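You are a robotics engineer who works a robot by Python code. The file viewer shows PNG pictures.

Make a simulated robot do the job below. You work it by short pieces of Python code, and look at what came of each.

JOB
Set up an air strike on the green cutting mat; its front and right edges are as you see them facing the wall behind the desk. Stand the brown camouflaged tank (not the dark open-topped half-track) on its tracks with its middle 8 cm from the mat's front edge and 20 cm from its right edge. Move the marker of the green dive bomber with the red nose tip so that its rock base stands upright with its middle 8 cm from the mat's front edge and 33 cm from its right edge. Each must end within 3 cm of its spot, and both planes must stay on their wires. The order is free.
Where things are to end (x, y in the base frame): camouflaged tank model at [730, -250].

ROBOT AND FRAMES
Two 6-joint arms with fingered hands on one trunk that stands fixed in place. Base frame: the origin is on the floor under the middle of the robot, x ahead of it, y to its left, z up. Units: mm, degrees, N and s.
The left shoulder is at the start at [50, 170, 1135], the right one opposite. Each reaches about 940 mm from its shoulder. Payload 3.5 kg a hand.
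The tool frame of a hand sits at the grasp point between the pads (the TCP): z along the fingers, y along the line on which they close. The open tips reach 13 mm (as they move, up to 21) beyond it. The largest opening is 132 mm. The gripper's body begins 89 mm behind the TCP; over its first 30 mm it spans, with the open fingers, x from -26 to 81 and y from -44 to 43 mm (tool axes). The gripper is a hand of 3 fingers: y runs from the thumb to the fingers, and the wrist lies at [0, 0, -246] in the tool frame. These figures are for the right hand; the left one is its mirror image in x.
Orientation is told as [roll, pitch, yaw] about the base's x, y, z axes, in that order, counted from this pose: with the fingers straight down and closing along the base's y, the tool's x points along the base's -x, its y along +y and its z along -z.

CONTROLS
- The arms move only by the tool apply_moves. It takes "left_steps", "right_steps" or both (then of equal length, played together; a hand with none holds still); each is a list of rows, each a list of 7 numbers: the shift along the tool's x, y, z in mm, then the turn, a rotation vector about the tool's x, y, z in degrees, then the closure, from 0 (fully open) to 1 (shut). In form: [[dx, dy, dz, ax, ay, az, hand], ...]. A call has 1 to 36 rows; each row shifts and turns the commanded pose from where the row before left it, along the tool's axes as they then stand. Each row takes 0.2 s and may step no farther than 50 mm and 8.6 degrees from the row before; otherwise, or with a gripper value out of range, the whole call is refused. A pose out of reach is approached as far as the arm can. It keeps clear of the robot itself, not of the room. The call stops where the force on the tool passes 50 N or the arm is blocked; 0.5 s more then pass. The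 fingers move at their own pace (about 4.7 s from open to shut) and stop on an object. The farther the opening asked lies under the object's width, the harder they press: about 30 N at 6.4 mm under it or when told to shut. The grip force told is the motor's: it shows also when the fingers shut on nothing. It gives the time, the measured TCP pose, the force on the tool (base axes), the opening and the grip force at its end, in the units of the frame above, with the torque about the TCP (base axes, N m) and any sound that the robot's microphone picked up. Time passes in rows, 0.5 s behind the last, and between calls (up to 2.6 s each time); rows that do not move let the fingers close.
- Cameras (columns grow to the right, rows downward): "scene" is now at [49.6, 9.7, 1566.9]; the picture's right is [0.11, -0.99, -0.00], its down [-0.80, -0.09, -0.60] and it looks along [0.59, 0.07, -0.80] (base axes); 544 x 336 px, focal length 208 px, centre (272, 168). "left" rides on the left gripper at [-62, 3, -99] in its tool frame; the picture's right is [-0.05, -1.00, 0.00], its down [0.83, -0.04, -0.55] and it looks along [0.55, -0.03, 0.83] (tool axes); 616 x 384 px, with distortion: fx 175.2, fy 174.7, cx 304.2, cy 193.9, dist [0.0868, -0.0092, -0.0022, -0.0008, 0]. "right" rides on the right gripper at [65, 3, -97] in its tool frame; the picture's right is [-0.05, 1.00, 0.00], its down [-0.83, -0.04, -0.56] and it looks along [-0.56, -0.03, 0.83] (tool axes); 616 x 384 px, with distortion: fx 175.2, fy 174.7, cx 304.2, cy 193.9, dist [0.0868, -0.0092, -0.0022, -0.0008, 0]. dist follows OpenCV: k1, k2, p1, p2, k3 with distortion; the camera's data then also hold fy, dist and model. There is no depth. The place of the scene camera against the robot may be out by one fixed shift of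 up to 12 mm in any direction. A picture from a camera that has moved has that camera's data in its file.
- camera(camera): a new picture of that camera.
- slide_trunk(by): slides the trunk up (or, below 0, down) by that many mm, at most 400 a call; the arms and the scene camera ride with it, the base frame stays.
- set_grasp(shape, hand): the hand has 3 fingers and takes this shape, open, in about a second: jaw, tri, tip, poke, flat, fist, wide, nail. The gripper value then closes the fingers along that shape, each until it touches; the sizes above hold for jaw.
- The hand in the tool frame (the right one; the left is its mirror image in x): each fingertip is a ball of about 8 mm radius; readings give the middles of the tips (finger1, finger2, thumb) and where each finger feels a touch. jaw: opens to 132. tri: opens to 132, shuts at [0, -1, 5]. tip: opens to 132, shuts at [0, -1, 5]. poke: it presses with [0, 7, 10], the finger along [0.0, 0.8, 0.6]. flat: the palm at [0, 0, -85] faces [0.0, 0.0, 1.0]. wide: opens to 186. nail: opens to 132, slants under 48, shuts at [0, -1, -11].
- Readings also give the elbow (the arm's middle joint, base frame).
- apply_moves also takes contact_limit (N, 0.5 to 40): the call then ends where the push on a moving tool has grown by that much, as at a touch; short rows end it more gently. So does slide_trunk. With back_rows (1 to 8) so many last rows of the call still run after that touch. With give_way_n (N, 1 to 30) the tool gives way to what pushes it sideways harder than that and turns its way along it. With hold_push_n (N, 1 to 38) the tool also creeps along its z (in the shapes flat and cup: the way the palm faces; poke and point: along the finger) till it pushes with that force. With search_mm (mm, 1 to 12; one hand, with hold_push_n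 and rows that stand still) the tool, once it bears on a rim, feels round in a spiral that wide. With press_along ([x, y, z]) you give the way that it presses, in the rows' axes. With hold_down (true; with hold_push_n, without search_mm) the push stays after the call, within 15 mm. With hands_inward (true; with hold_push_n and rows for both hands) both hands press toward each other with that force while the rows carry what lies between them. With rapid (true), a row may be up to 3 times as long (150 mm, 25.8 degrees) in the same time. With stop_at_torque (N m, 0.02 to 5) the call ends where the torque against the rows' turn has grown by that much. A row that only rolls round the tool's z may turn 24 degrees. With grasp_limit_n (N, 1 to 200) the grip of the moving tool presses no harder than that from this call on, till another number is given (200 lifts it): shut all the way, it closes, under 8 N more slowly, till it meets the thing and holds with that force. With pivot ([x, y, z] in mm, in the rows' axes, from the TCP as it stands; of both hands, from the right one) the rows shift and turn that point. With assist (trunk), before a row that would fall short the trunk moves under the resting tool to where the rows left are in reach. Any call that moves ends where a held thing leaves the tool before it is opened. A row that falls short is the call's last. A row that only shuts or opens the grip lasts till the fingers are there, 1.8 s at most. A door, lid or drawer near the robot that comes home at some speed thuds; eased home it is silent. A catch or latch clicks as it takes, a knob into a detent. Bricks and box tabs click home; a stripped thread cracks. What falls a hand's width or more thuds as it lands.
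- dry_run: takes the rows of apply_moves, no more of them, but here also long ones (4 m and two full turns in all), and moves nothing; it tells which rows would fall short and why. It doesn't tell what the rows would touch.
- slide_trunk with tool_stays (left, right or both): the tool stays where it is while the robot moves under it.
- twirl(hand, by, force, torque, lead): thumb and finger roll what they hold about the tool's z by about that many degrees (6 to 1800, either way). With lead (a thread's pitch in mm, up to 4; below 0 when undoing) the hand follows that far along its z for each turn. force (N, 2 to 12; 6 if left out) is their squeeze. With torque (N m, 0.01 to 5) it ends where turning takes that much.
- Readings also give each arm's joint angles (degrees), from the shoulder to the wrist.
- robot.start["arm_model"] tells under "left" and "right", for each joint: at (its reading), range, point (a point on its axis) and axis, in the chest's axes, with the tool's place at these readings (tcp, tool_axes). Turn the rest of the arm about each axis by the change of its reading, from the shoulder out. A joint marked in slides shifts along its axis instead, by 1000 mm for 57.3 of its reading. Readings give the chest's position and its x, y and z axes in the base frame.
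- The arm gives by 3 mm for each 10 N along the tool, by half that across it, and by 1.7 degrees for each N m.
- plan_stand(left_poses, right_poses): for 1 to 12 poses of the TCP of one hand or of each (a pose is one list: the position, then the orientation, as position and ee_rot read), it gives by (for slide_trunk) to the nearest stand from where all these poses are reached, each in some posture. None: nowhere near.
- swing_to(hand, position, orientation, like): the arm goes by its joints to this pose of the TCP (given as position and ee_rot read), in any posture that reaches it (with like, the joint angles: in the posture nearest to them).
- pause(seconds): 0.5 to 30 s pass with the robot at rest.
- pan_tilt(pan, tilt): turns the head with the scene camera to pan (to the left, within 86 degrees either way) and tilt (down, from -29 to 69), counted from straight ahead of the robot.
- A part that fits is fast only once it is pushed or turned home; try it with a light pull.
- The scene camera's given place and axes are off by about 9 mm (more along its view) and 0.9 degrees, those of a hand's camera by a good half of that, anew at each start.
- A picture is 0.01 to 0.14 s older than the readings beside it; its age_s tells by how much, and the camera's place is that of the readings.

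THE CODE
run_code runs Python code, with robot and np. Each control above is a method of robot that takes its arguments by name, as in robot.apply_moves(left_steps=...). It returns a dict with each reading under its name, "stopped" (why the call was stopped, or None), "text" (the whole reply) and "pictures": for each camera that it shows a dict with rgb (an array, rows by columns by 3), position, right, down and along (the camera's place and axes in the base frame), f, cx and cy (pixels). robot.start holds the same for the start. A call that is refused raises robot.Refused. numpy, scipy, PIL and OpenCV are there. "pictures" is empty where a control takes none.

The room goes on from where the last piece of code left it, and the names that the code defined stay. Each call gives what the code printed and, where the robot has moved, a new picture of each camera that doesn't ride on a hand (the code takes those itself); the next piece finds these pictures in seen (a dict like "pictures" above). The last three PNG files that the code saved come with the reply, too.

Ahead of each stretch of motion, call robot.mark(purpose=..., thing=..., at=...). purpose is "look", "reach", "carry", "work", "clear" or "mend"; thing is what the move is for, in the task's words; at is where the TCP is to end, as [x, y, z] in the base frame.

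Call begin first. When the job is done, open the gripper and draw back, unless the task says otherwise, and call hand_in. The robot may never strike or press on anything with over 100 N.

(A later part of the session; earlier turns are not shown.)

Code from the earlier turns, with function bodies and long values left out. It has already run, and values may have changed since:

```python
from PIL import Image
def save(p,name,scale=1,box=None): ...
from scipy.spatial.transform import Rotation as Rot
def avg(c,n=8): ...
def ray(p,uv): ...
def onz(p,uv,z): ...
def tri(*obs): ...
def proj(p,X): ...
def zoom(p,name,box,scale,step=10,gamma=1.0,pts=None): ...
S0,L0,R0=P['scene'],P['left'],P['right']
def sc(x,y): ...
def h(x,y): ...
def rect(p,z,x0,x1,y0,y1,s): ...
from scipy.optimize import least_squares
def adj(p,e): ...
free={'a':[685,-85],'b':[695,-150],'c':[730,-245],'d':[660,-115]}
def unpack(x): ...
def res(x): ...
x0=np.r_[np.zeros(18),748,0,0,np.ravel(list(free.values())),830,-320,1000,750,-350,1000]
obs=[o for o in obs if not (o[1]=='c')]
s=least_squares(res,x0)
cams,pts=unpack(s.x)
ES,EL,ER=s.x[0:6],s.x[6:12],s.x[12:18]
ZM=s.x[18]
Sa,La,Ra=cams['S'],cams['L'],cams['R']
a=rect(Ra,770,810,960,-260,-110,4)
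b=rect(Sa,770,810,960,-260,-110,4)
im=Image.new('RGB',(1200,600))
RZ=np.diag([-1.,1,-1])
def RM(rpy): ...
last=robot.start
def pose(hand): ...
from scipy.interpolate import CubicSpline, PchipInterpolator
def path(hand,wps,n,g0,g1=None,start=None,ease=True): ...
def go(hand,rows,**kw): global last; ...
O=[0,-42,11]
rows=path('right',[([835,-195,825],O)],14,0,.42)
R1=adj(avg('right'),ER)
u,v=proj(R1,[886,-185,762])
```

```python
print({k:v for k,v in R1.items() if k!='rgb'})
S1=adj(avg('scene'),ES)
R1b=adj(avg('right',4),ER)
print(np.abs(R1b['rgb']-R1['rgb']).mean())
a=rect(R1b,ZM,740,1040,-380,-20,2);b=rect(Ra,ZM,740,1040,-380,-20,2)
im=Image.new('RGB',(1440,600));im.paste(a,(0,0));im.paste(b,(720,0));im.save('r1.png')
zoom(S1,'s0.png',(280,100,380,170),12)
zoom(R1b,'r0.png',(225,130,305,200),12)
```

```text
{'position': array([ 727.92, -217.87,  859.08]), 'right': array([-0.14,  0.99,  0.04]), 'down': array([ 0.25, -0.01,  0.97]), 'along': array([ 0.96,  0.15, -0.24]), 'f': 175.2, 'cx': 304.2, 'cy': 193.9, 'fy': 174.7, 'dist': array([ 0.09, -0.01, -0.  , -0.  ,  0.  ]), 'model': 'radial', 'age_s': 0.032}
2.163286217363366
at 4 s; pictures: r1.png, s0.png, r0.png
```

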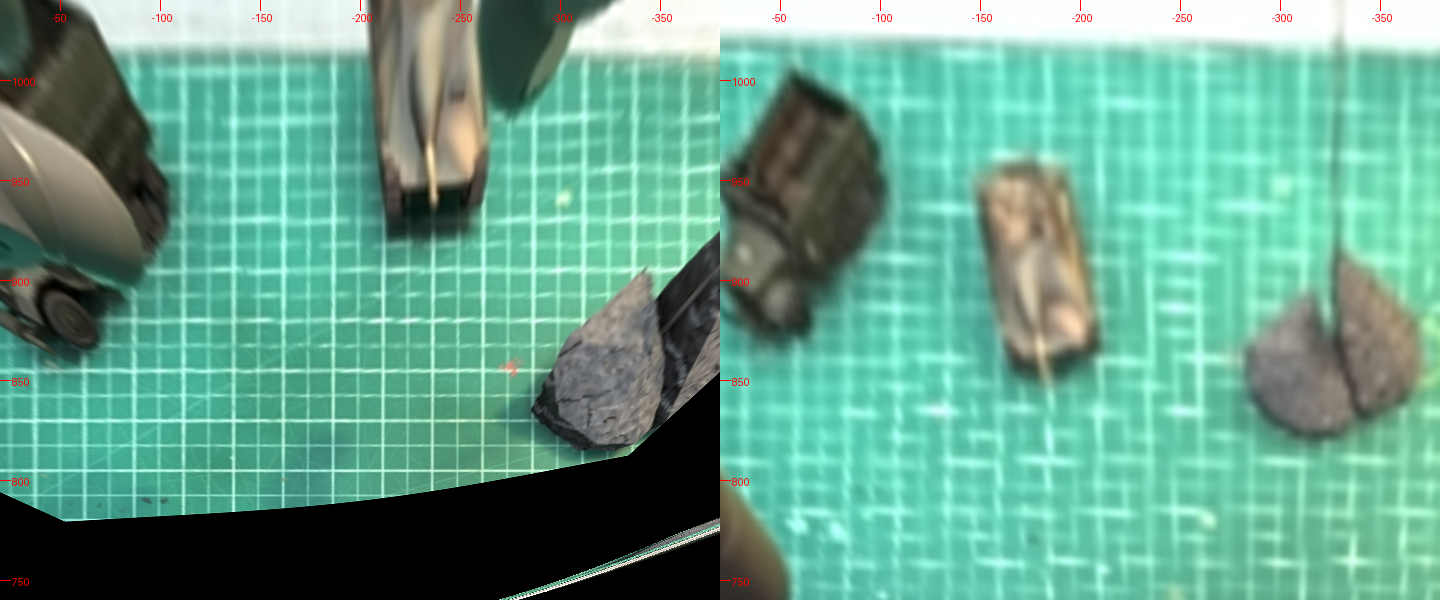

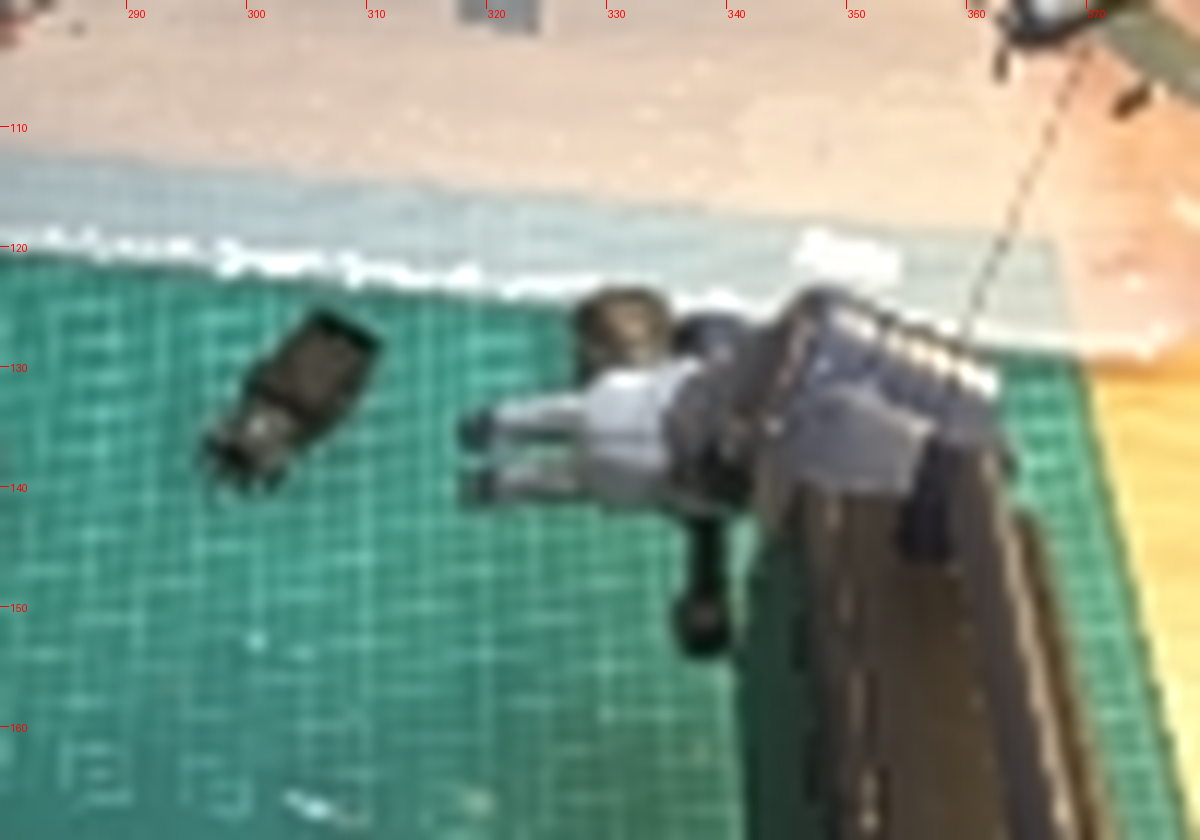

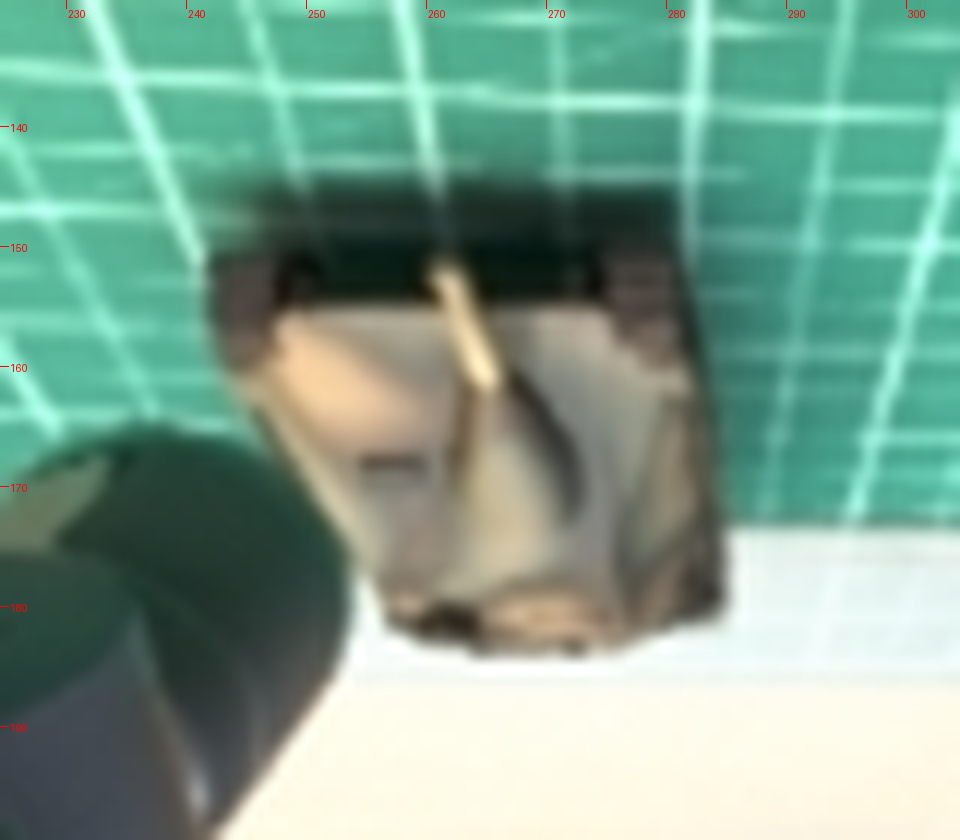

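```python
R1raw=avg('right',6)
a=rect(Ra,ZM,620,920,-480,0,2.5);a.save('r0.png')
a=rect(La,ZM,620,820,-300,180,2.5);a.save('l0.png')
print('rear then',onz(Sa,(322.7,131.6),772),'now',onz(S1,(331.5,123.6),772))
for uv in [(241.7,150.5),(281,150)]:
    print([onz(R1b,uv,z) for z in (750,753,756)])
print('front edge',onz(R1b,(248,155.2),762),onz(R1b,(275,155.2),762))
print('barrel',onz(R1b,(261.5,152),775),onz(R1b,(265,161),775),onz(R1b,(270,175),775))
print('old barrel',onz(Ra,(356,212.5),775))
```

```text
rear then [ 930.02 -174.25  772.  ] now [1003.4  -226.53  772.  ]
[array([ 937.61, -260.67,  750.  ]), array([ 931.84, -259.5 ,  753.  ]), array([ 926.08, -258.32,  756.  ])]
[array([ 932.21, -212.73,  750.  ]), array([ 926.59, -212.87,  753.  ]), array([ 920.97, -213.01,  756.  ])]
front edge [ 925.38 -251.1   762.  ] [ 922.92 -220.14  762.  ]
barrel [ 890.95 -232.76  775.  ] [ 911.53 -230.87  775.  ] [ 955.47 -227.39  775.  ]
old barrel [ 823.11 -193.    775.  ]
at 4 s; pictures: r0.png, l0.png
```

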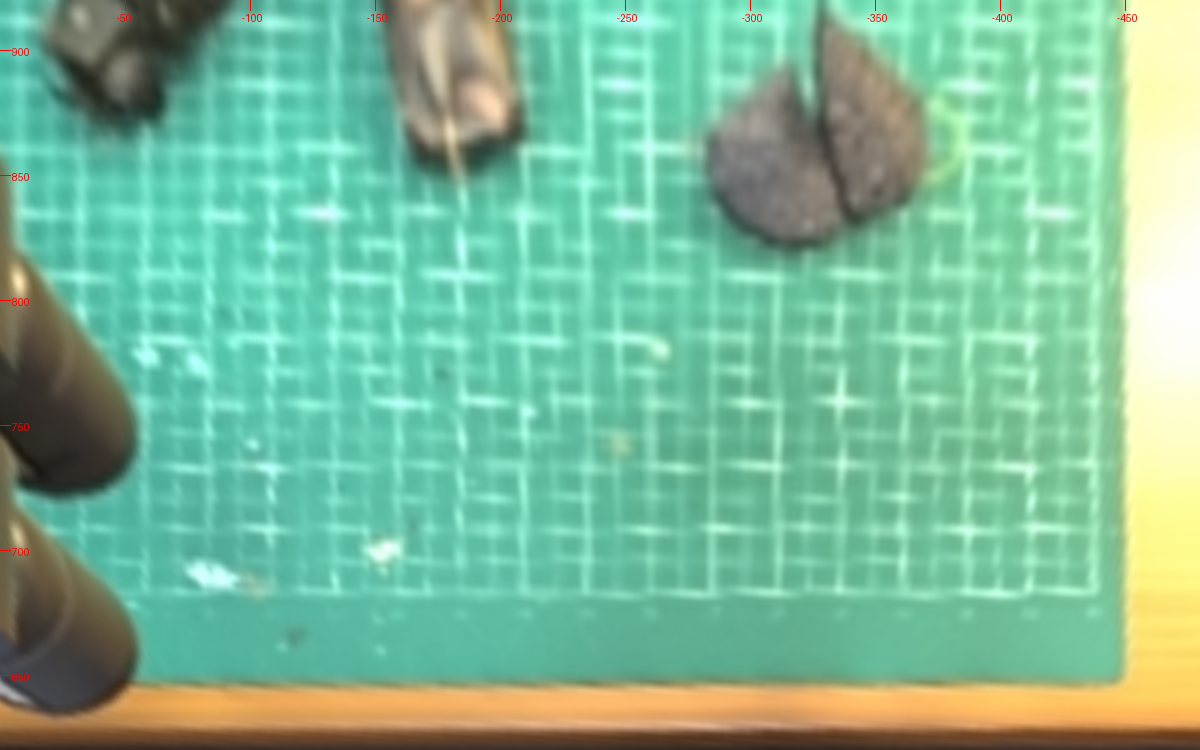

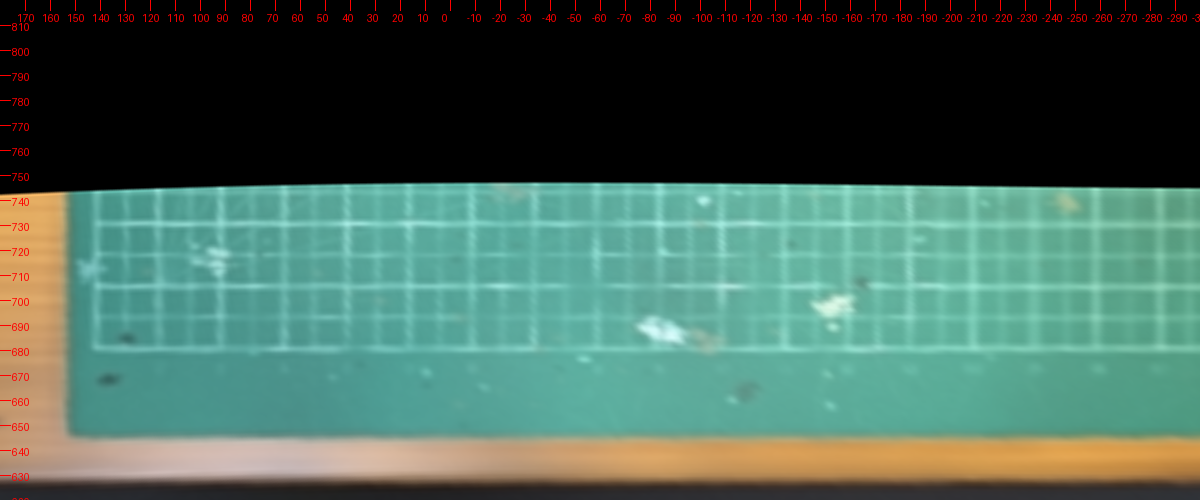

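```python
# wire 2: intersect the planes of the two views
def plane(p,a,b):
    o,d1=ray(p,a);_,d2=ray(p,b);n=np.cross(d1,d2);return n/np.linalg.norm(n),o
pl=[plane(R1b,h(190,212),h(42,762)),plane(Ra,(308,235),h(628,683)),plane(Sa,(359.8,127.5),(370,104))]
for z in (780,850,1000):
    A=np.array([n[:2] for n,o in pl]);b=np.array([n@o-n[2]*z for n,o in pl]);print('wire2',z,np.linalg.lstsq(A,b,rcond=None)[0])
print('peak',tri((R1b,h(195,318)),(Ra,(307.5,232))),'peak L',tri((R1b,h(287,258)),(Ra,(311.5,226.5))))
p,R=pose('right')
for uv in (h(290,463),h(432,367),h(1040,367),h(872,297)):
    o,d=ray(R1b,uv);o=R.T@(o-p);d=R.T@d
    print([o+d*(x-o[0])/d[0] for x in (12,24)])
def ori(pitch,yaw,roll):
    R=Rot.from_euler('z',yaw,degrees=True)*Rot.from_euler('x',roll,degrees=True)*Rot.from_euler('y',-pitch,degrees=True)
    return R.as_euler('xyz',degrees=True)
tips=np.array(last['right_fingertips'])
for pit in (52,54,56):
  for x in (932,936,940,944):
    O=ori(pit,5.5,5)
    r=robot.plan_stand(right_poses=[[x,-234,771,*map(float,O)]])
    print(pit,x,r['text'][:120].replace('\n',' '))
zoom(R1b,'r0.png',(200,110,440,230),5,pts=[p+R@t for t in tips])
zoom(R1raw,'r1.png',(200,110,440,230),5,pts=[p+R@t for t in tips])
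```

```text
wire2 780 [ 847.51 -326.65]
wire2 850 [ 847.77 -325.39]
wire2 1000 [ 848.33 -322.71]
peak (array([ 858.2, -328. ,  803.6]), [1.5, 1.5]) peak L (array([ 869.9, -316.1,  772.2]), [0.9, 0.9])
[array([ 12.  , -64.24, -47.74]), array([ 24.  , -48.2 , -60.46])]
[array([ 12.  , -52.64, -12.82]), array([ 24.  , -39.52, -34.33])]
[array([ 12.  ,  88.05, -28.78]), array([ 24.  ,  65.76, -46.27])]
[array([12.  , 82.07, 16.76]), array([ 24.  ,  61.29, -12.2 ])]
52 932 by: None
52 936 by: None
52 940 by: None
52 944 by: None
54 932 by: None
54 936 by: None
54 940 by: None
54 944 by: None
56 932 by: None
56 936 by: None
56 940 by: None
56 944 by: None
at 4 s; pictures: scene, r0.png, r1.png
```

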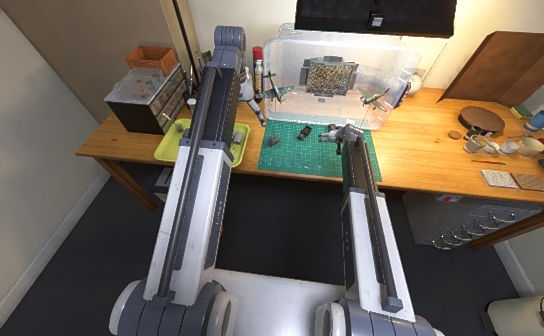

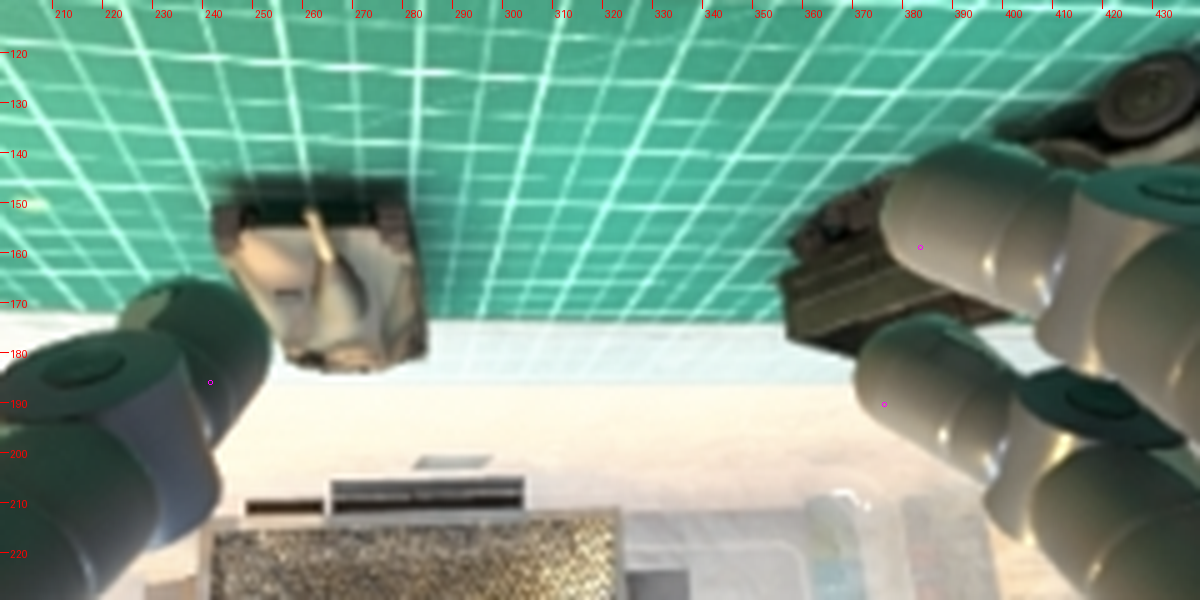

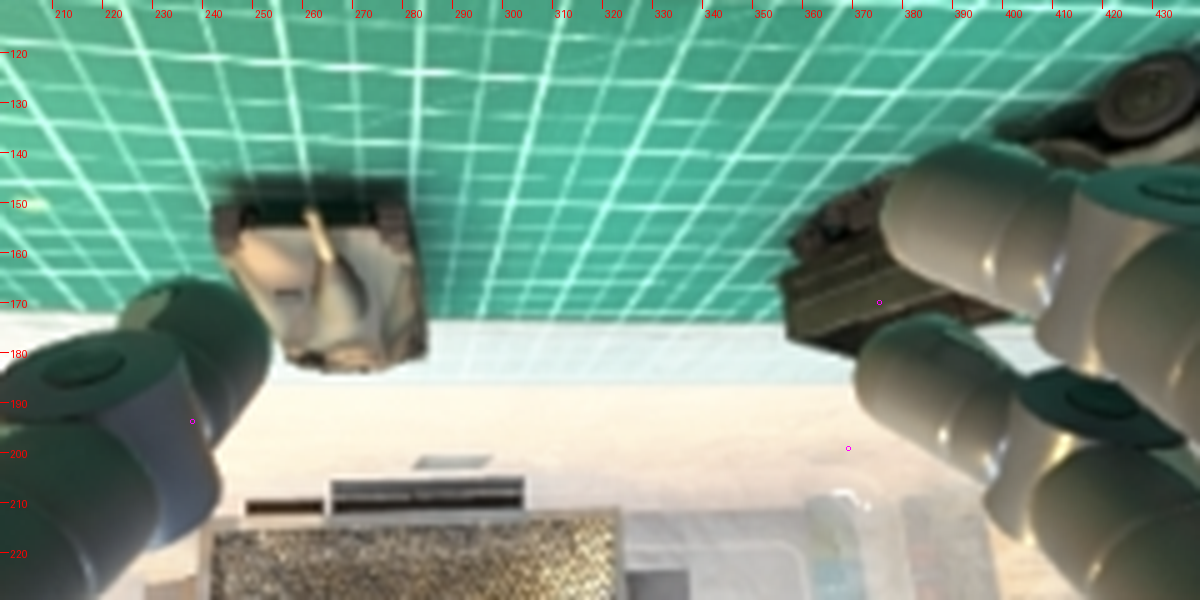

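```python
for pit in (52,55,58,62):
  for x in (925,932,940,948):
    O=ori(pit,5.5,5)
    t=robot.dry_run(right_steps=path('right',[([x,-234,773],O)],1,.45))['text']
    w=np.array([x,-234,773])-246*RM(O)[:,2]
    print(pit,x,round(np.hypot(w[0]-50,w[1]+170),1),t.split('\n')[0][70:260])
# refine right cam
tipobs=[(391,152.5),(383,186),(238,179.5)]
gridobs=[]
for x in (805,830,855,880,905):
    for y in (-111,-136.3,-161,-186,-211,-236):
        gridobs.append((round((x-681)/25),round((y+436)/25),proj(R1b,[x,y,ZM])))
g0=[(0,0,proj(Ra,[682,-437,ZM])),(0,8,proj(Ra,[683,-234.5,ZM])),(0,14,proj(Ra,[683.5,-84,ZM])),(6,1,proj(Ra,[835,-412.5,ZM])),(6,12,proj(Ra,[835,-133,ZM])),(3,4,proj(Ra,[759,-336,ZM]))]
gl=[(0,23,proj(La,[681,142,ZM])),(2,23,proj(La,[731,141.5,ZM])),(0,14,proj(La,[680.7,-84,ZM])),(2,14,proj(La,[730.7,-84,ZM])),(1,8,proj(La,[705.5,-234,ZM]))]
pR1,RR1=pose('right')
def res2(x):
    e=x[:6];z,gx,gy,s=x[6:10];el=x[10:16]
    c1=adj(R1raw,e);c0=adj(R0,e);cl=adj(L0,el)
    r=[(proj(c1,pR1+RR1@t)-uv)/1.5 for t,uv in zip(tips,tipobs)]
    for c,g,sg in ((c1,gridobs,1.5),(c0,g0,.5),(cl,gl,.5)):
        r+=[(proj(c,[gx+i*s,gy+j*s,z])-uv)/sg for i,j,uv in g]
    r+=[e[:3]/5,e[3:]/.5,el[:3]/5,el[3:]/.5]
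    return np.concatenate(r)
s2=least_squares(res2,np.r_[ER,750,681,-436,25,EL]);print(s2.cost,s2.x,res2(s2.x)[:6])
```

```text
52 925 690.0  the shoulder); short by 28.0 mm and 3.0 degrees; the last pose is in reach with the trunk moved by -100.0 mm; with assist the robot looks for a place from which the rows are in reach)
52 932 696.9  the shoulder); short by 36.0 mm and 4.0 degrees; the last pose is in reach with the trunk moved by -150.0 mm; with assist the robot looks for a place from which the rows are in reach)
52 940 704.8  the shoulder); short by 44.0 mm and 4.0 degrees; no clear posture reaches the last pose from here; with assist the robot looks for a place from which the rows are in reach)
52 948 712.8  the shoulder); short by 52.0 mm and 5.0 degrees; no clear posture reaches the last pose from here; with assist the robot looks for a place from which the rows are in reach)
55 925 682.3  the shoulder); short by 23.0 mm and 3.0 degrees; the last pose is in reach with the trunk moved by -100.0 mm; with assist the robot looks for a place from which the rows are in reach)
55 932 689.3  the shoulder); short by 31.0 mm and 4.0 degrees; the last pose is in reach with the trunk moved by -100.0 mm; with assist the robot looks for a place from which the rows are in reach)
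55 940 697.2  the shoulder); short by 40.0 mm and 5.0 degrees; the last pose is in reach with the trunk moved by -200.0 mm; with assist the robot looks for a place from which the rows are in reach)
55 948 705.1  the shoulder); short by 48.0 mm and 5.0 degrees; no clear posture reaches the last pose from here; with assist the robot looks for a place from which the rows are in reach)
58 925 675.2  the shoulder); short by 19.0 mm and 3.0 degrees; the last pose is in reach with the trunk moved by -50.0 mm; with assist the robot looks for a place from which the rows are in reach)
58 932 682.1  the shoulder); short by 27.0 mm and 4.0 degrees; the last pose is in reach with the trunk moved by -100.0 mm; with assist the robot looks for a place from which the rows are in reach)
58 940 690.0  the shoulder); short by 36.0 mm and 5.0 degrees; the last pose is in reach with the trunk moved by -150.0 mm; with assist the robot looks for a place from which the rows are in reach)
58 948 698.0  the shoulder); short by 45.0 mm and 6.0 degrees; the last pose is in reach with the trunk moved by -200.0 mm; with assist the robot looks for a place from which the rows are in reach)
62 925 666.5  the shoulder); short by 14.0 mm and 2.0 degrees; the last pose is in reach with the trunk moved by -50.0 mm; with assist the robot looks for a place from which the rows are in reach)
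62 932 673.5  the shoulder); short by 22.0 mm and 4.0 degrees; the last pose is in reach with the trunk moved by -100.0 mm; with assist the robot looks for a place from which the rows are in reach)
62 940 681.4  the shoulder); short by 31.0 mm and 5.0 degrees; the last pose is in reach with the trunk moved by -100.0 mm; with assist the robot looks for a place from which the rows are in reach)
62 948 689.3  the shoulder); short by 40.0 mm and 6.0 degrees; the last pose is in reach with the trunk moved by -150.0 mm; with assist the robot looks for a place from which the rows are in reach)
8.08953617588033 [  -4.27    7.93    9.69   -0.4    -0.16    0.52  751.32  686.89 -436.24
   25.03    1.77   -3.83   -0.73    0.28   -0.14    0.17] [-0.44 -0.44 -0.8  -0.09  0.99  0.93]
at 4 s; pictures: scene
```

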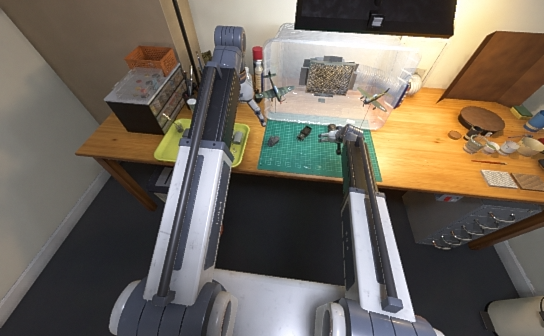

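```python
ER=s2.x[:6];EL=s2.x[10:16];ZM=s2.x[6]
robot.mark(purpose='reach',thing='brown camouflaged tank',at=[944,-234.5,774])
last=robot.slide_trunk(by=-205,tool_stays='right')
print(last['text'])
R2=adj(avg('right',4),ER);save(R2,'r1.png',2)
for uv in [(241.7,150.5),(281,150)]:
    print([onz(adj(R1raw,ER),uv,z) for z in (751.3,754)])
rect(R2,ZM,840,1040,-340,-140,4).save('r0.png')
OT=ori(57,5.5,5)
rows=path('right',[([898,-237,803],ori(55,6,5)),([944,-234.5,774],OT)],14,.48)
print(robot.dry_run(right_steps=rows)['text'])
```

```text
time_s: 7.5
left_position: [585.2, 173.9, 897.8]
left_ee_rot: [-0.1, 0.1, 0.1]
left_wrist_force: [0.5, 0.7, -0.2]
left_moment: [-0.01, -0.02, 0.0]
left_gripper_width: 131.7
left_finger_force: 0.0
left_shape: jaw
left_fingertips: [[-12.1, 74.1, 4.6], [11.6, 74.1, 5.0], [0.2, -75.3, 3.7]]
left_joint angles: [0.4, 112.0, 0.0, 8.9, 0.0, -112.1, 89.6]
left_elbow: [490.0, 174.0, 1107.3]
right_position: [834.9, -196.8, 827.0]
right_ee_rot: [0.1, -41.8, 10.9]
right_wrist_force: [0.6, -0.3, 0.6]
right_moment: [0.06, 0.02, 0.01]
right_gripper_width: 77.0
right_finger_force: 0.0
right_shape: jaw
right_fingertips: [[12.2, 46.0, 5.5], [-11.5, 46.0, 6.1], [-0.7, -46.6, 4.0]]
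right_joint angles: [5.3, 97.6, 0.0, 12.1, 12.9, -57.5, -109.2]
right_elbow: [574.2, -221.3, 998.0]
trunk travel left (down, up): [-415.0, 295.0]
chest position: [1.3, 0.0, 928.9]
chest axes: [[1.0, 0.0, -0.0011], [0.0, 1.0, 0.0001], [0.0011, -0.0001, 1.0]]
head pan, tilt: [6.5, 53.3]
[array([ 944.95, -260.41,  751.3 ]), array([ 939.75, -259.36,  754.  ])]
[array([ 939.32, -212.45,  751.3 ]), array([ 934.26, -212.59,  754.  ])]
every row is in reach
right fingertips at the last pose, as now bent (base frame): [[938.0, -187.0, 765.0], [951.0, -187.0, 785.0], [952.0, -280.0, 768.0]]
at 7 s; pictures: scene, r1.png, r0.png
```

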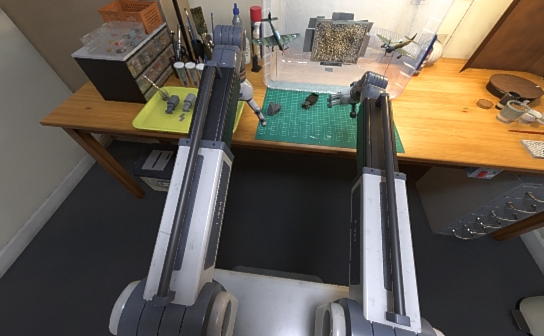

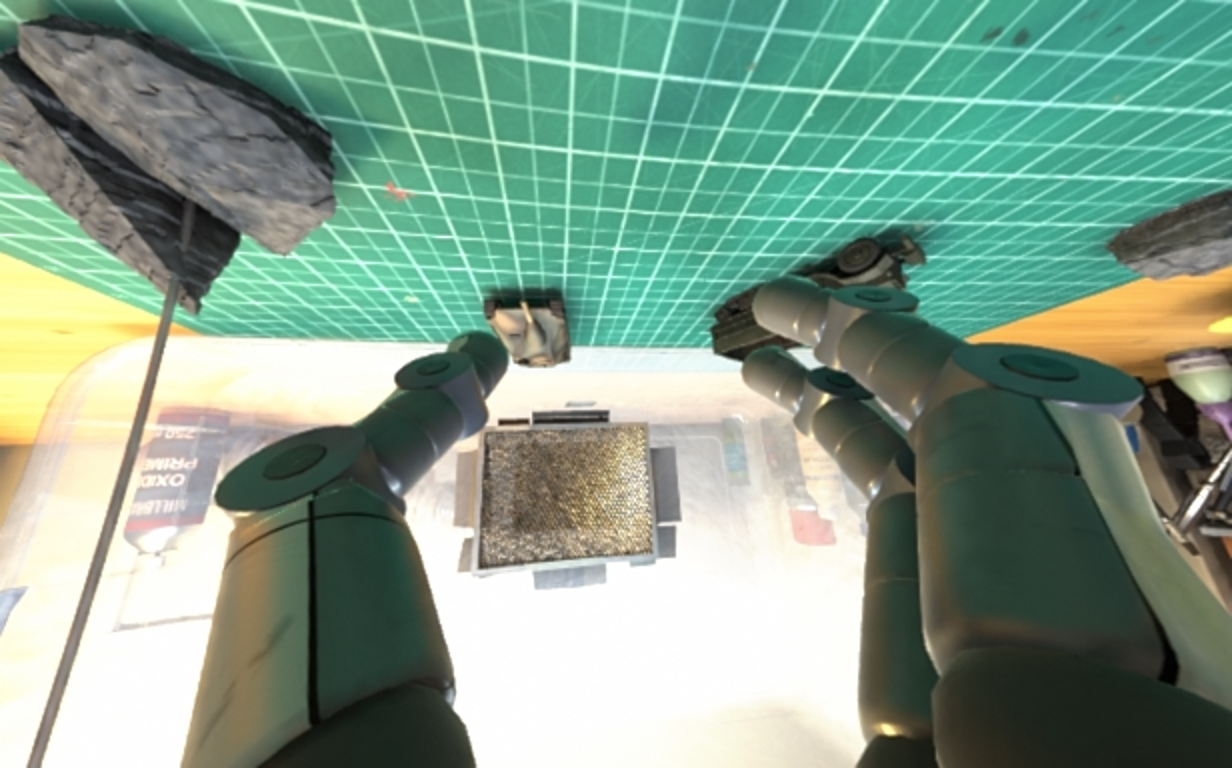

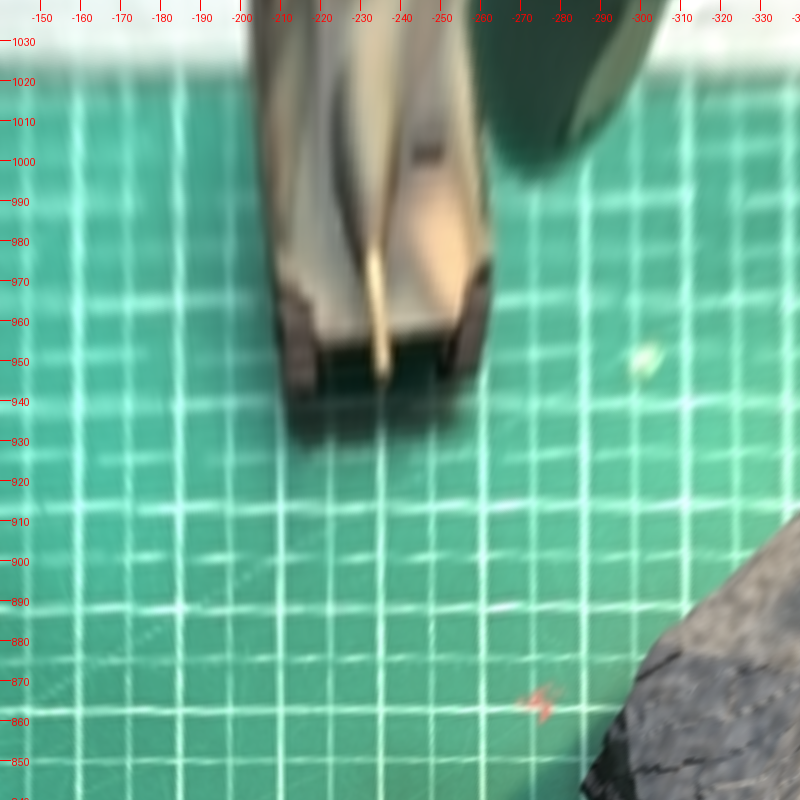

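```python
S2=adj(avg('scene'),ES)
OT=ori(57,5.5,6.5)
print(robot.dry_run(right_steps=path('right',[([945,-234.5,772],OT)],4,.48))['text'])
robot.mark(purpose='reach',thing='brown camouflaged tank',at=[945,-234.5,772])
go('right',path('right',[([880,-232,809],ori(53,6.5,5)),([912,-237,792],OT)],8,.48))
R3=adj(avg('right',4),ER);save(R3,'r1.png',2)
rect(R3,ZM+10,860,1060,-340,-140,4).save('r0.png')
zoom(S2,'s0.png',(240,0,330,130),9)
```

```text
every row is in reach
right fingertips at the last pose, as now bent (base frame): [[939.0, -187.0, 764.0], [952.0, -188.0, 784.0], [953.0, -280.0, 765.0]]
time_s: 9.4
right_position: [913.0, -238.1, 791.9]
right_ee_rot: [12.0, -56.6, -4.3]
right_wrist_force: [0.6, 0.5, 0.0]
right_moment: [-0.01, 0.01, 0.01]
right_gripper_width: 67.5
right_finger_force: 0.1
right_shape: jaw
right_fingertips: [[11.8, 41.5, 5.7], [-12.1, 42.5, 5.2], [0.2, -42.6, 3.9]]
right_joint angles: [8.8, 89.6, 0.0, 14.1, 26.8, -36.7, -114.6]
right_elbow: [608.5, -259.4, 925.9]
right joints allow a turn about the tool's z of: [280.0, -50.0]
trunk travel left (down, up): [-415.0, 295.0]
chest position: [1.4, 0.0, 928.9]
chest axes: [[1.0, 0.0, -0.0012], [0.0, 1.0, 0.0001], [0.0012, -0.0001, 1.0]]
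head pan, tilt: [6.5, 53.3]
stopped None
at 9 s; pictures: scene, r1.png, r0.png, s0.png
```

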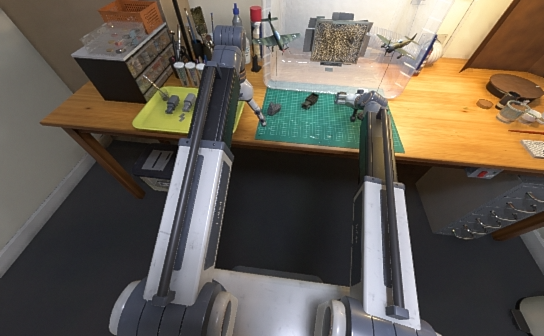

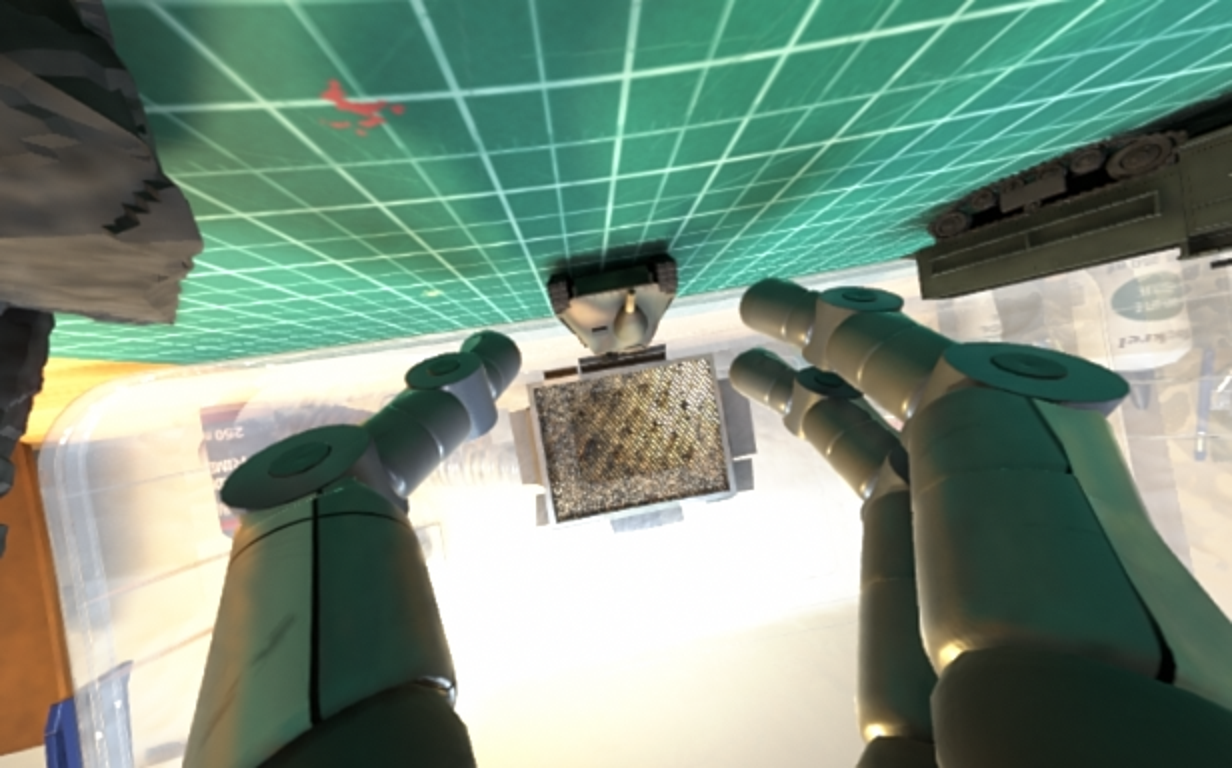

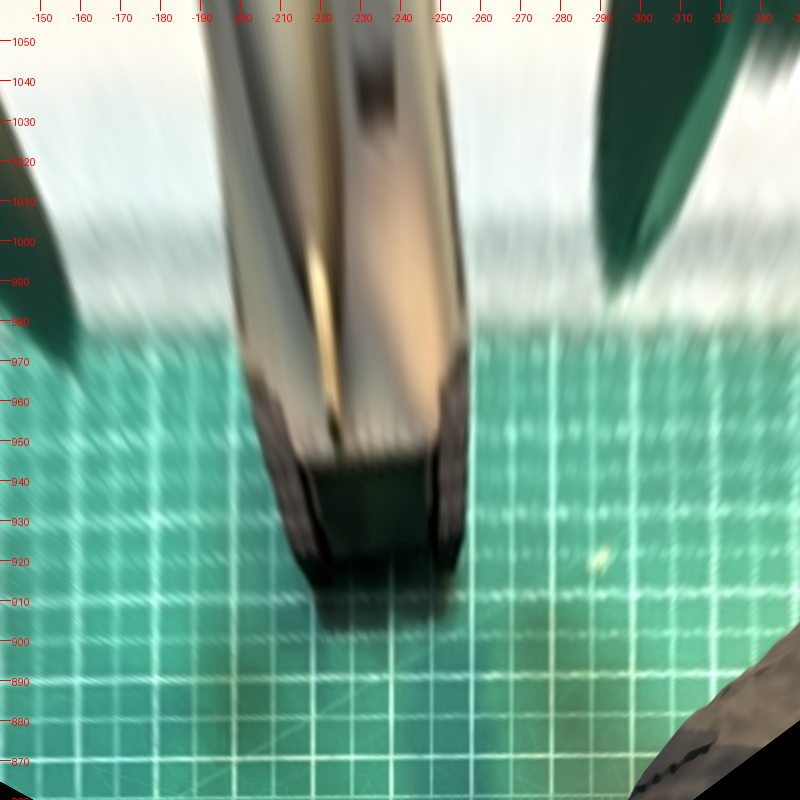

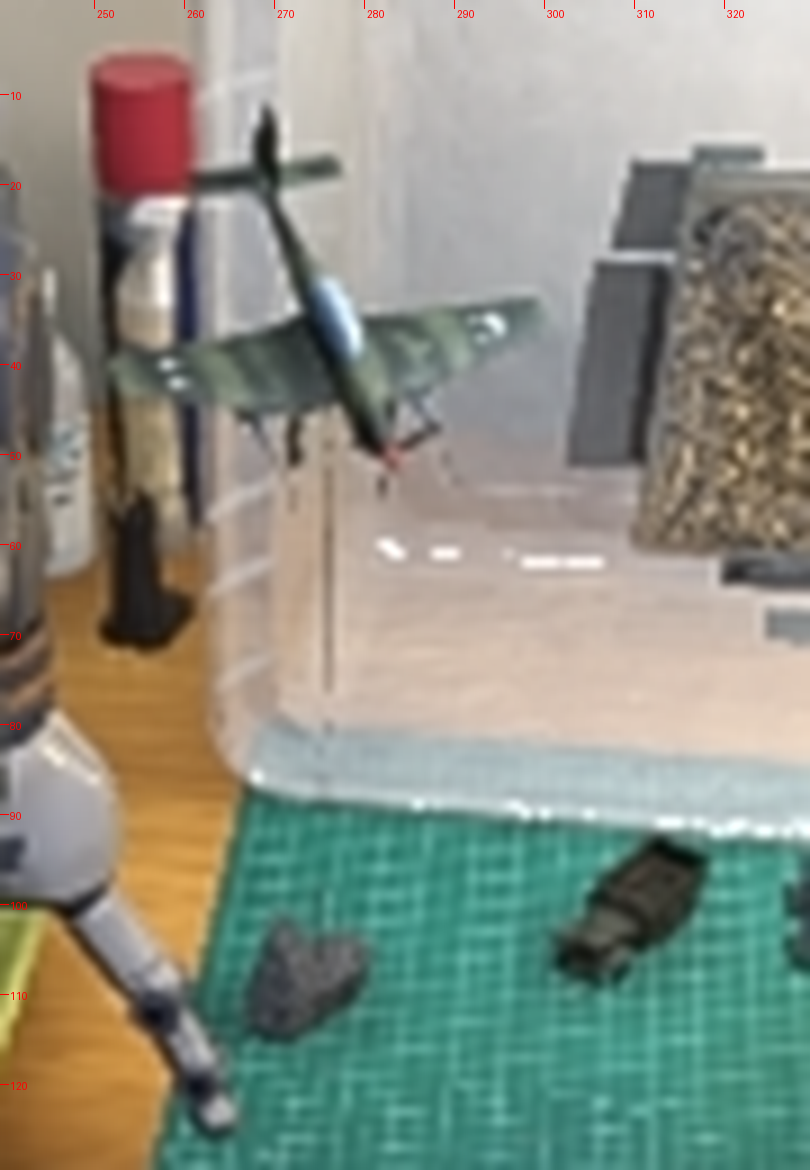

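```python
R1c=adj(R1raw,ER)
zoom(R3,'r0.png',(265,115,350,185),12)
print(R3['position'])
print('nose R',tri((R1c,(248,155.2)),(R3,h(570,298))))
print('nose L',tri((R1c,(275,155.2)),(R3,h(655,281))))
print('visor',tri((R1c,(257,168)),(R3,h(599,328))))
print('muzzle',tri((R1c,(261.5,152)),(R3,h(630,294))))
print('tracktop R',tri((R1c,(243.5,160)),(R3,h(554,316))))
print('tracktop L',tri((R1c,(282.5,160)),(R3,h(677,293))))
```

```text
[ 806.56 -248.87  797.07]
nose R (array([ 924. , -249.3,  767.4]), [0.2, 0.2])
nose L (array([ 925.4, -219.8,  765.6]), [0.0, 0.0])
visor (array([ 937.9, -240.8,  776.5]), [0.5, 0.5])
muzzle (array([ 902. , -232.9,  774.2]), [0.1, 0.1])
tracktop R (array([ 929.8, -255.4,  771. ]), [0.3, 0.3])
tracktop L (array([ 930.1, -211.4,  769.4]), [0.3, 0.3])
at 9 s; pictures: r0.png
```

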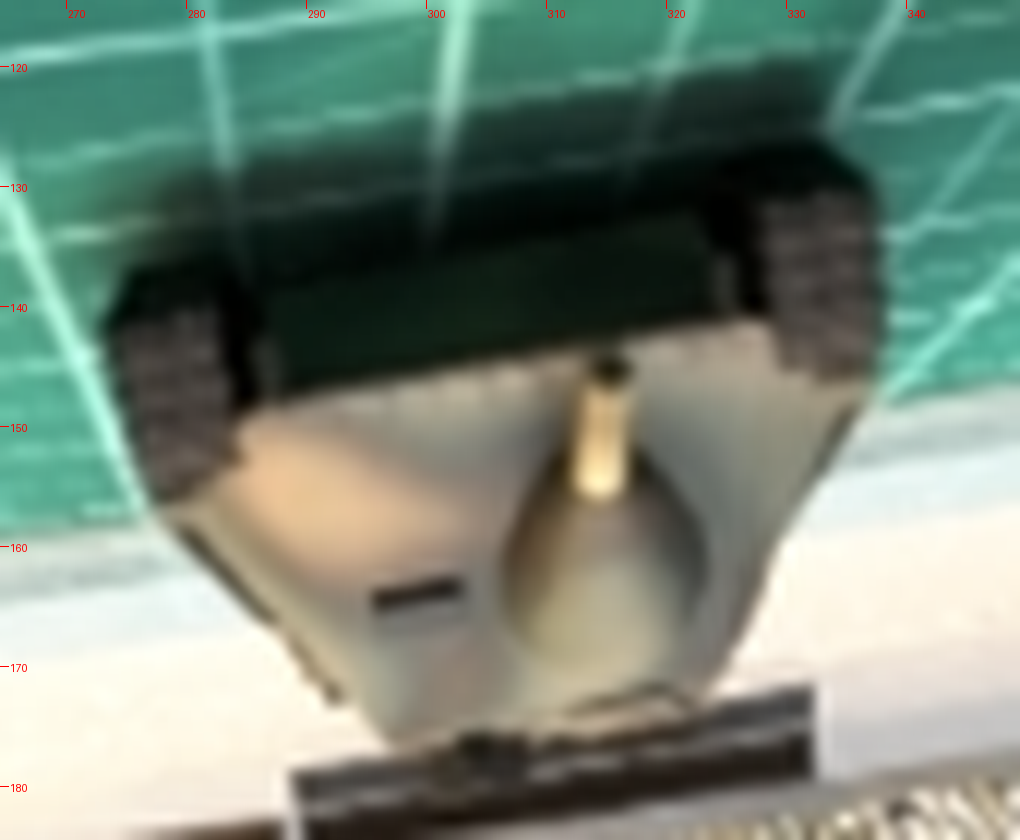

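```python
robot.mark(purpose='reach',thing='brown camouflaged tank',at=[945,-232.5,772])
rows=path('right',[([945,-232.5,772],OT)],8,.48,ease=False)
print(robot.dry_run(right_steps=rows)['text'])
go('right',rows,contact_limit=4)
R4=adj(avg('right',2),ER);save(R4,'r0.png',2)
p,R=pose('right');print([p+R@t for t in np.array(last['right_fingertips'])])
if not last['stopped']:
    go('right',[[0,0,0,0,0,0,1]],grasp_limit_n=9)
    R5=adj(avg('right',2),ER);save(R5,'r1.png',2)
    p,R=pose('right');print([p+R@t for t in np.array(last['right_fingertips'])])
```

```text
every row is in reach
right fingertips at the last pose, as now bent (base frame): [[938.0, -188.0, 764.0], [952.0, -189.0, 784.0], [952.0, -273.0, 765.0]]
time_s: 11.5
right_position: [943.9, -229.2, 773.1]
right_ee_rot: [11.8, -56.6, -4.2]
right_wrist_force: [0.3, 0.1, -0.4]
right_moment: [-0.02, 0.01, 0.03]
right_gripper_width: 67.5
right_finger_force: 0.0
right_shape: jaw
right_fingertips: [[11.8, 41.5, 5.7], [-12.1, 42.5, 5.2], [0.2, -42.6, 3.9]]
right_joint angles: [7.9, 88.2, 0.0, 15.8, 26.6, -35.0, -114.4]
right_elbow: [640.0, -255.0, 910.6]
right joints allow a turn about the tool's z of: [280.0, -60.0]
trunk travel left (down, up): [-415.0, 295.0]
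chest position: [1.4, 0.0, 928.9]
chest axes: [[1.0, 0.0, -0.0012], [0.0, 1.0, 0.0001], [0.0012, -0.0001, 1.0]]
head pan, tilt: [6.5, 53.3]
stopped None
[array([ 938.06, -186.87,  764.85]), array([ 950.67, -186.92,  785.18]), array([ 951.23, -270.75,  766.04])]
time_s: 13.8
right_position: [943.7, -229.7, 772.9]
right_ee_rot: [11.8, -56.6, -4.2]
right_wrist_force: [-0.5, -0.2, -0.1]
right_mean force: [0.04, 0.07, -0.01]
right_moment: [0.01, -0.02, 0.02]
right_gripper_width: 37.6
right_finger_force: 6.2
right_shape: jaw
right_fingertips: [[12.2, 28.2, 5.6], [-11.7, 21.8, 5.6], [-0.6, -29.1, 4.3]]
right_touch: [[11.2, 21.7, 3.8], [-9.4, 15.9, 5.6], [0.7, -21.9, 5.5]]
right_joint angles: [8.0, 88.1, 0.0, 15.8, 26.7, -34.9, -114.5]
right_elbow: [640.2, -250.5, 911.4]
right joints allow a turn about the tool's z of: [280.0, -60.0]
trunk travel left (down, up): [-415.0, 295.0]
chest position: [1.4, 0.0, 928.9]
chest axes: [[1.0, 0.0, -0.0012], [0.0, 1.0, 0.0001], [0.0012, -0.0001, 1.0]]
head pan, tilt: [6.5, 53.3]
stopped None
[array([ 938.87, -200.52,  762.87]), array([ 952.62, -207.81,  782.1 ]), array([ 950.47, -257.88,  767.81])]
at 14 s; pictures: scene, r0.png, r1.png
```

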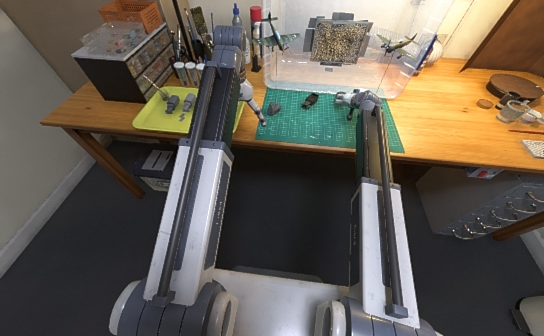

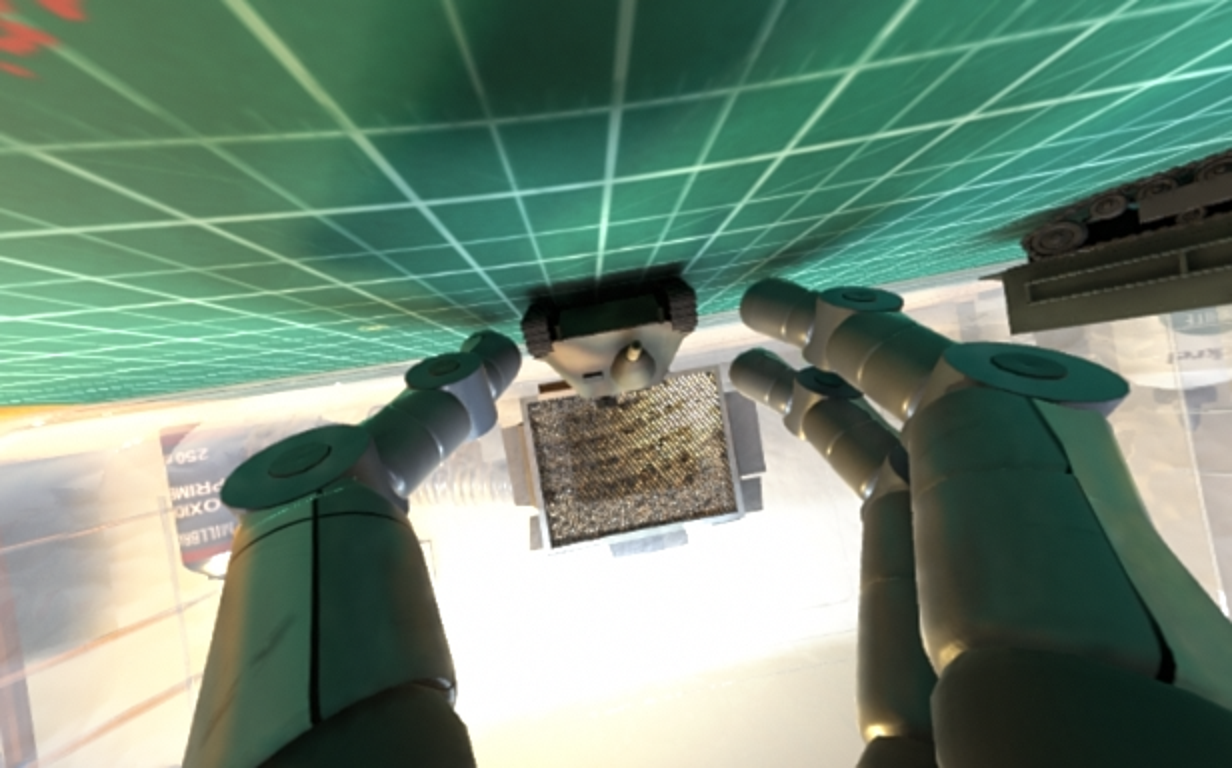

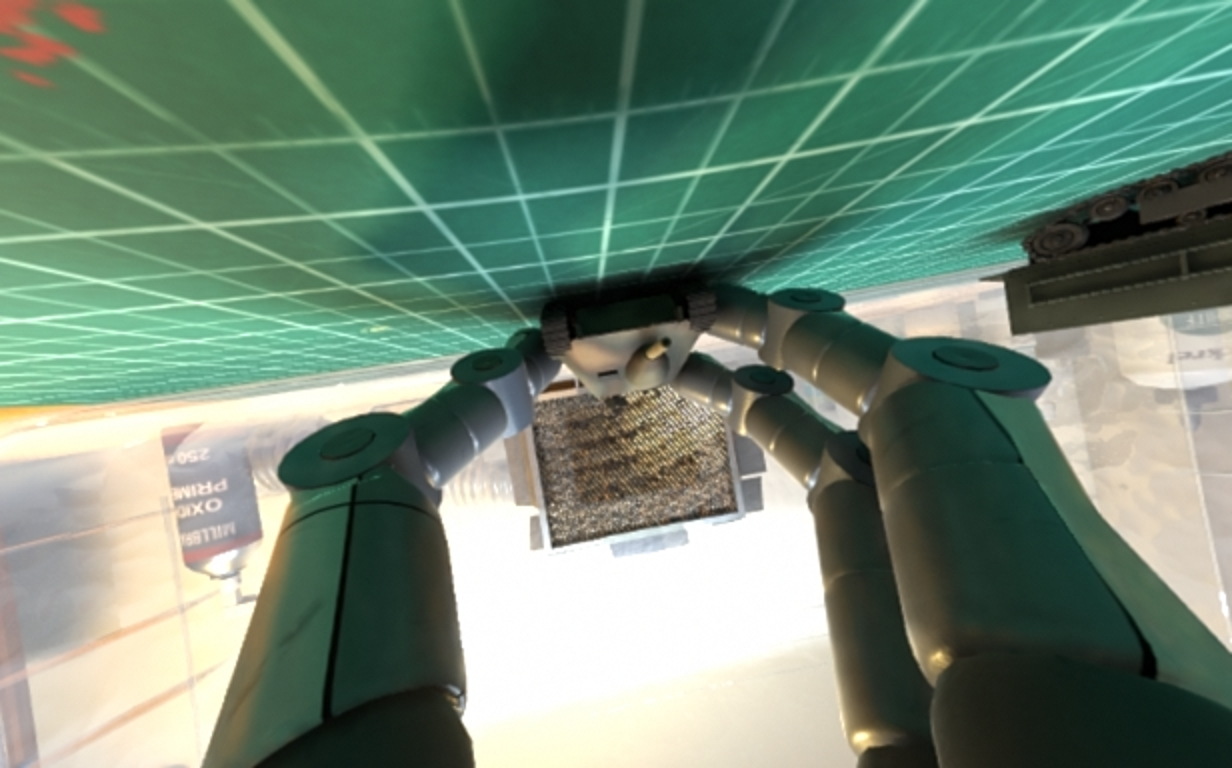

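```python
robot.mark(purpose='carry',thing='brown camouflaged tank',at=[710,-250,772])
OT=last['right_ee_rot']
go('right',path('right',[([940,-229.7,785],OT),([905,-229.7,800],OT)],7,1))
R6=adj(avg('right',3),ER);save(R6,'r1.png',2)
S3=adj(avg('scene',4),ES);zoom(S3,'s0.png',(300,70,410,150),10)
```

```text
time_s: 15.6
right_position: [905.9, -231.1, 798.2]
right_ee_rot: [11.8, -56.6, -4.2]
right_wrist_force: [0.0, 0.5, -0.2]
right_moment: [-0.02, 0.01, 0.0]
right_gripper_width: 36.4
right_finger_force: 9.5
right_shape: jaw
right_fingertips: [[12.2, 28.2, 5.6], [-11.7, 21.8, 5.6], [-0.6, -29.1, 4.3]]
right_touch: [[10.4, 21.7, 6.0], [-8.9, 15.9, 6.2], [1.6, -22.2, 4.8]]
right_joint angles: [8.4, 90.3, 0.0, 13.6, 25.9, -37.1, -113.5]
right_elbow: [601.5, -253.3, 933.4]
right joints allow a turn about the tool's z of: [280.0, -60.0]
trunk travel left (down, up): [-415.0, 295.0]
chest position: [1.4, 0.0, 928.9]
chest axes: [[1.0, 0.0, -0.0012], [0.0, 1.0, 0.0001], [0.0012, -0.0001, 1.0]]
head pan, tilt: [6.5, 53.3]
stopped None
at 16 s; pictures: scene, r1.png, s0.png
```

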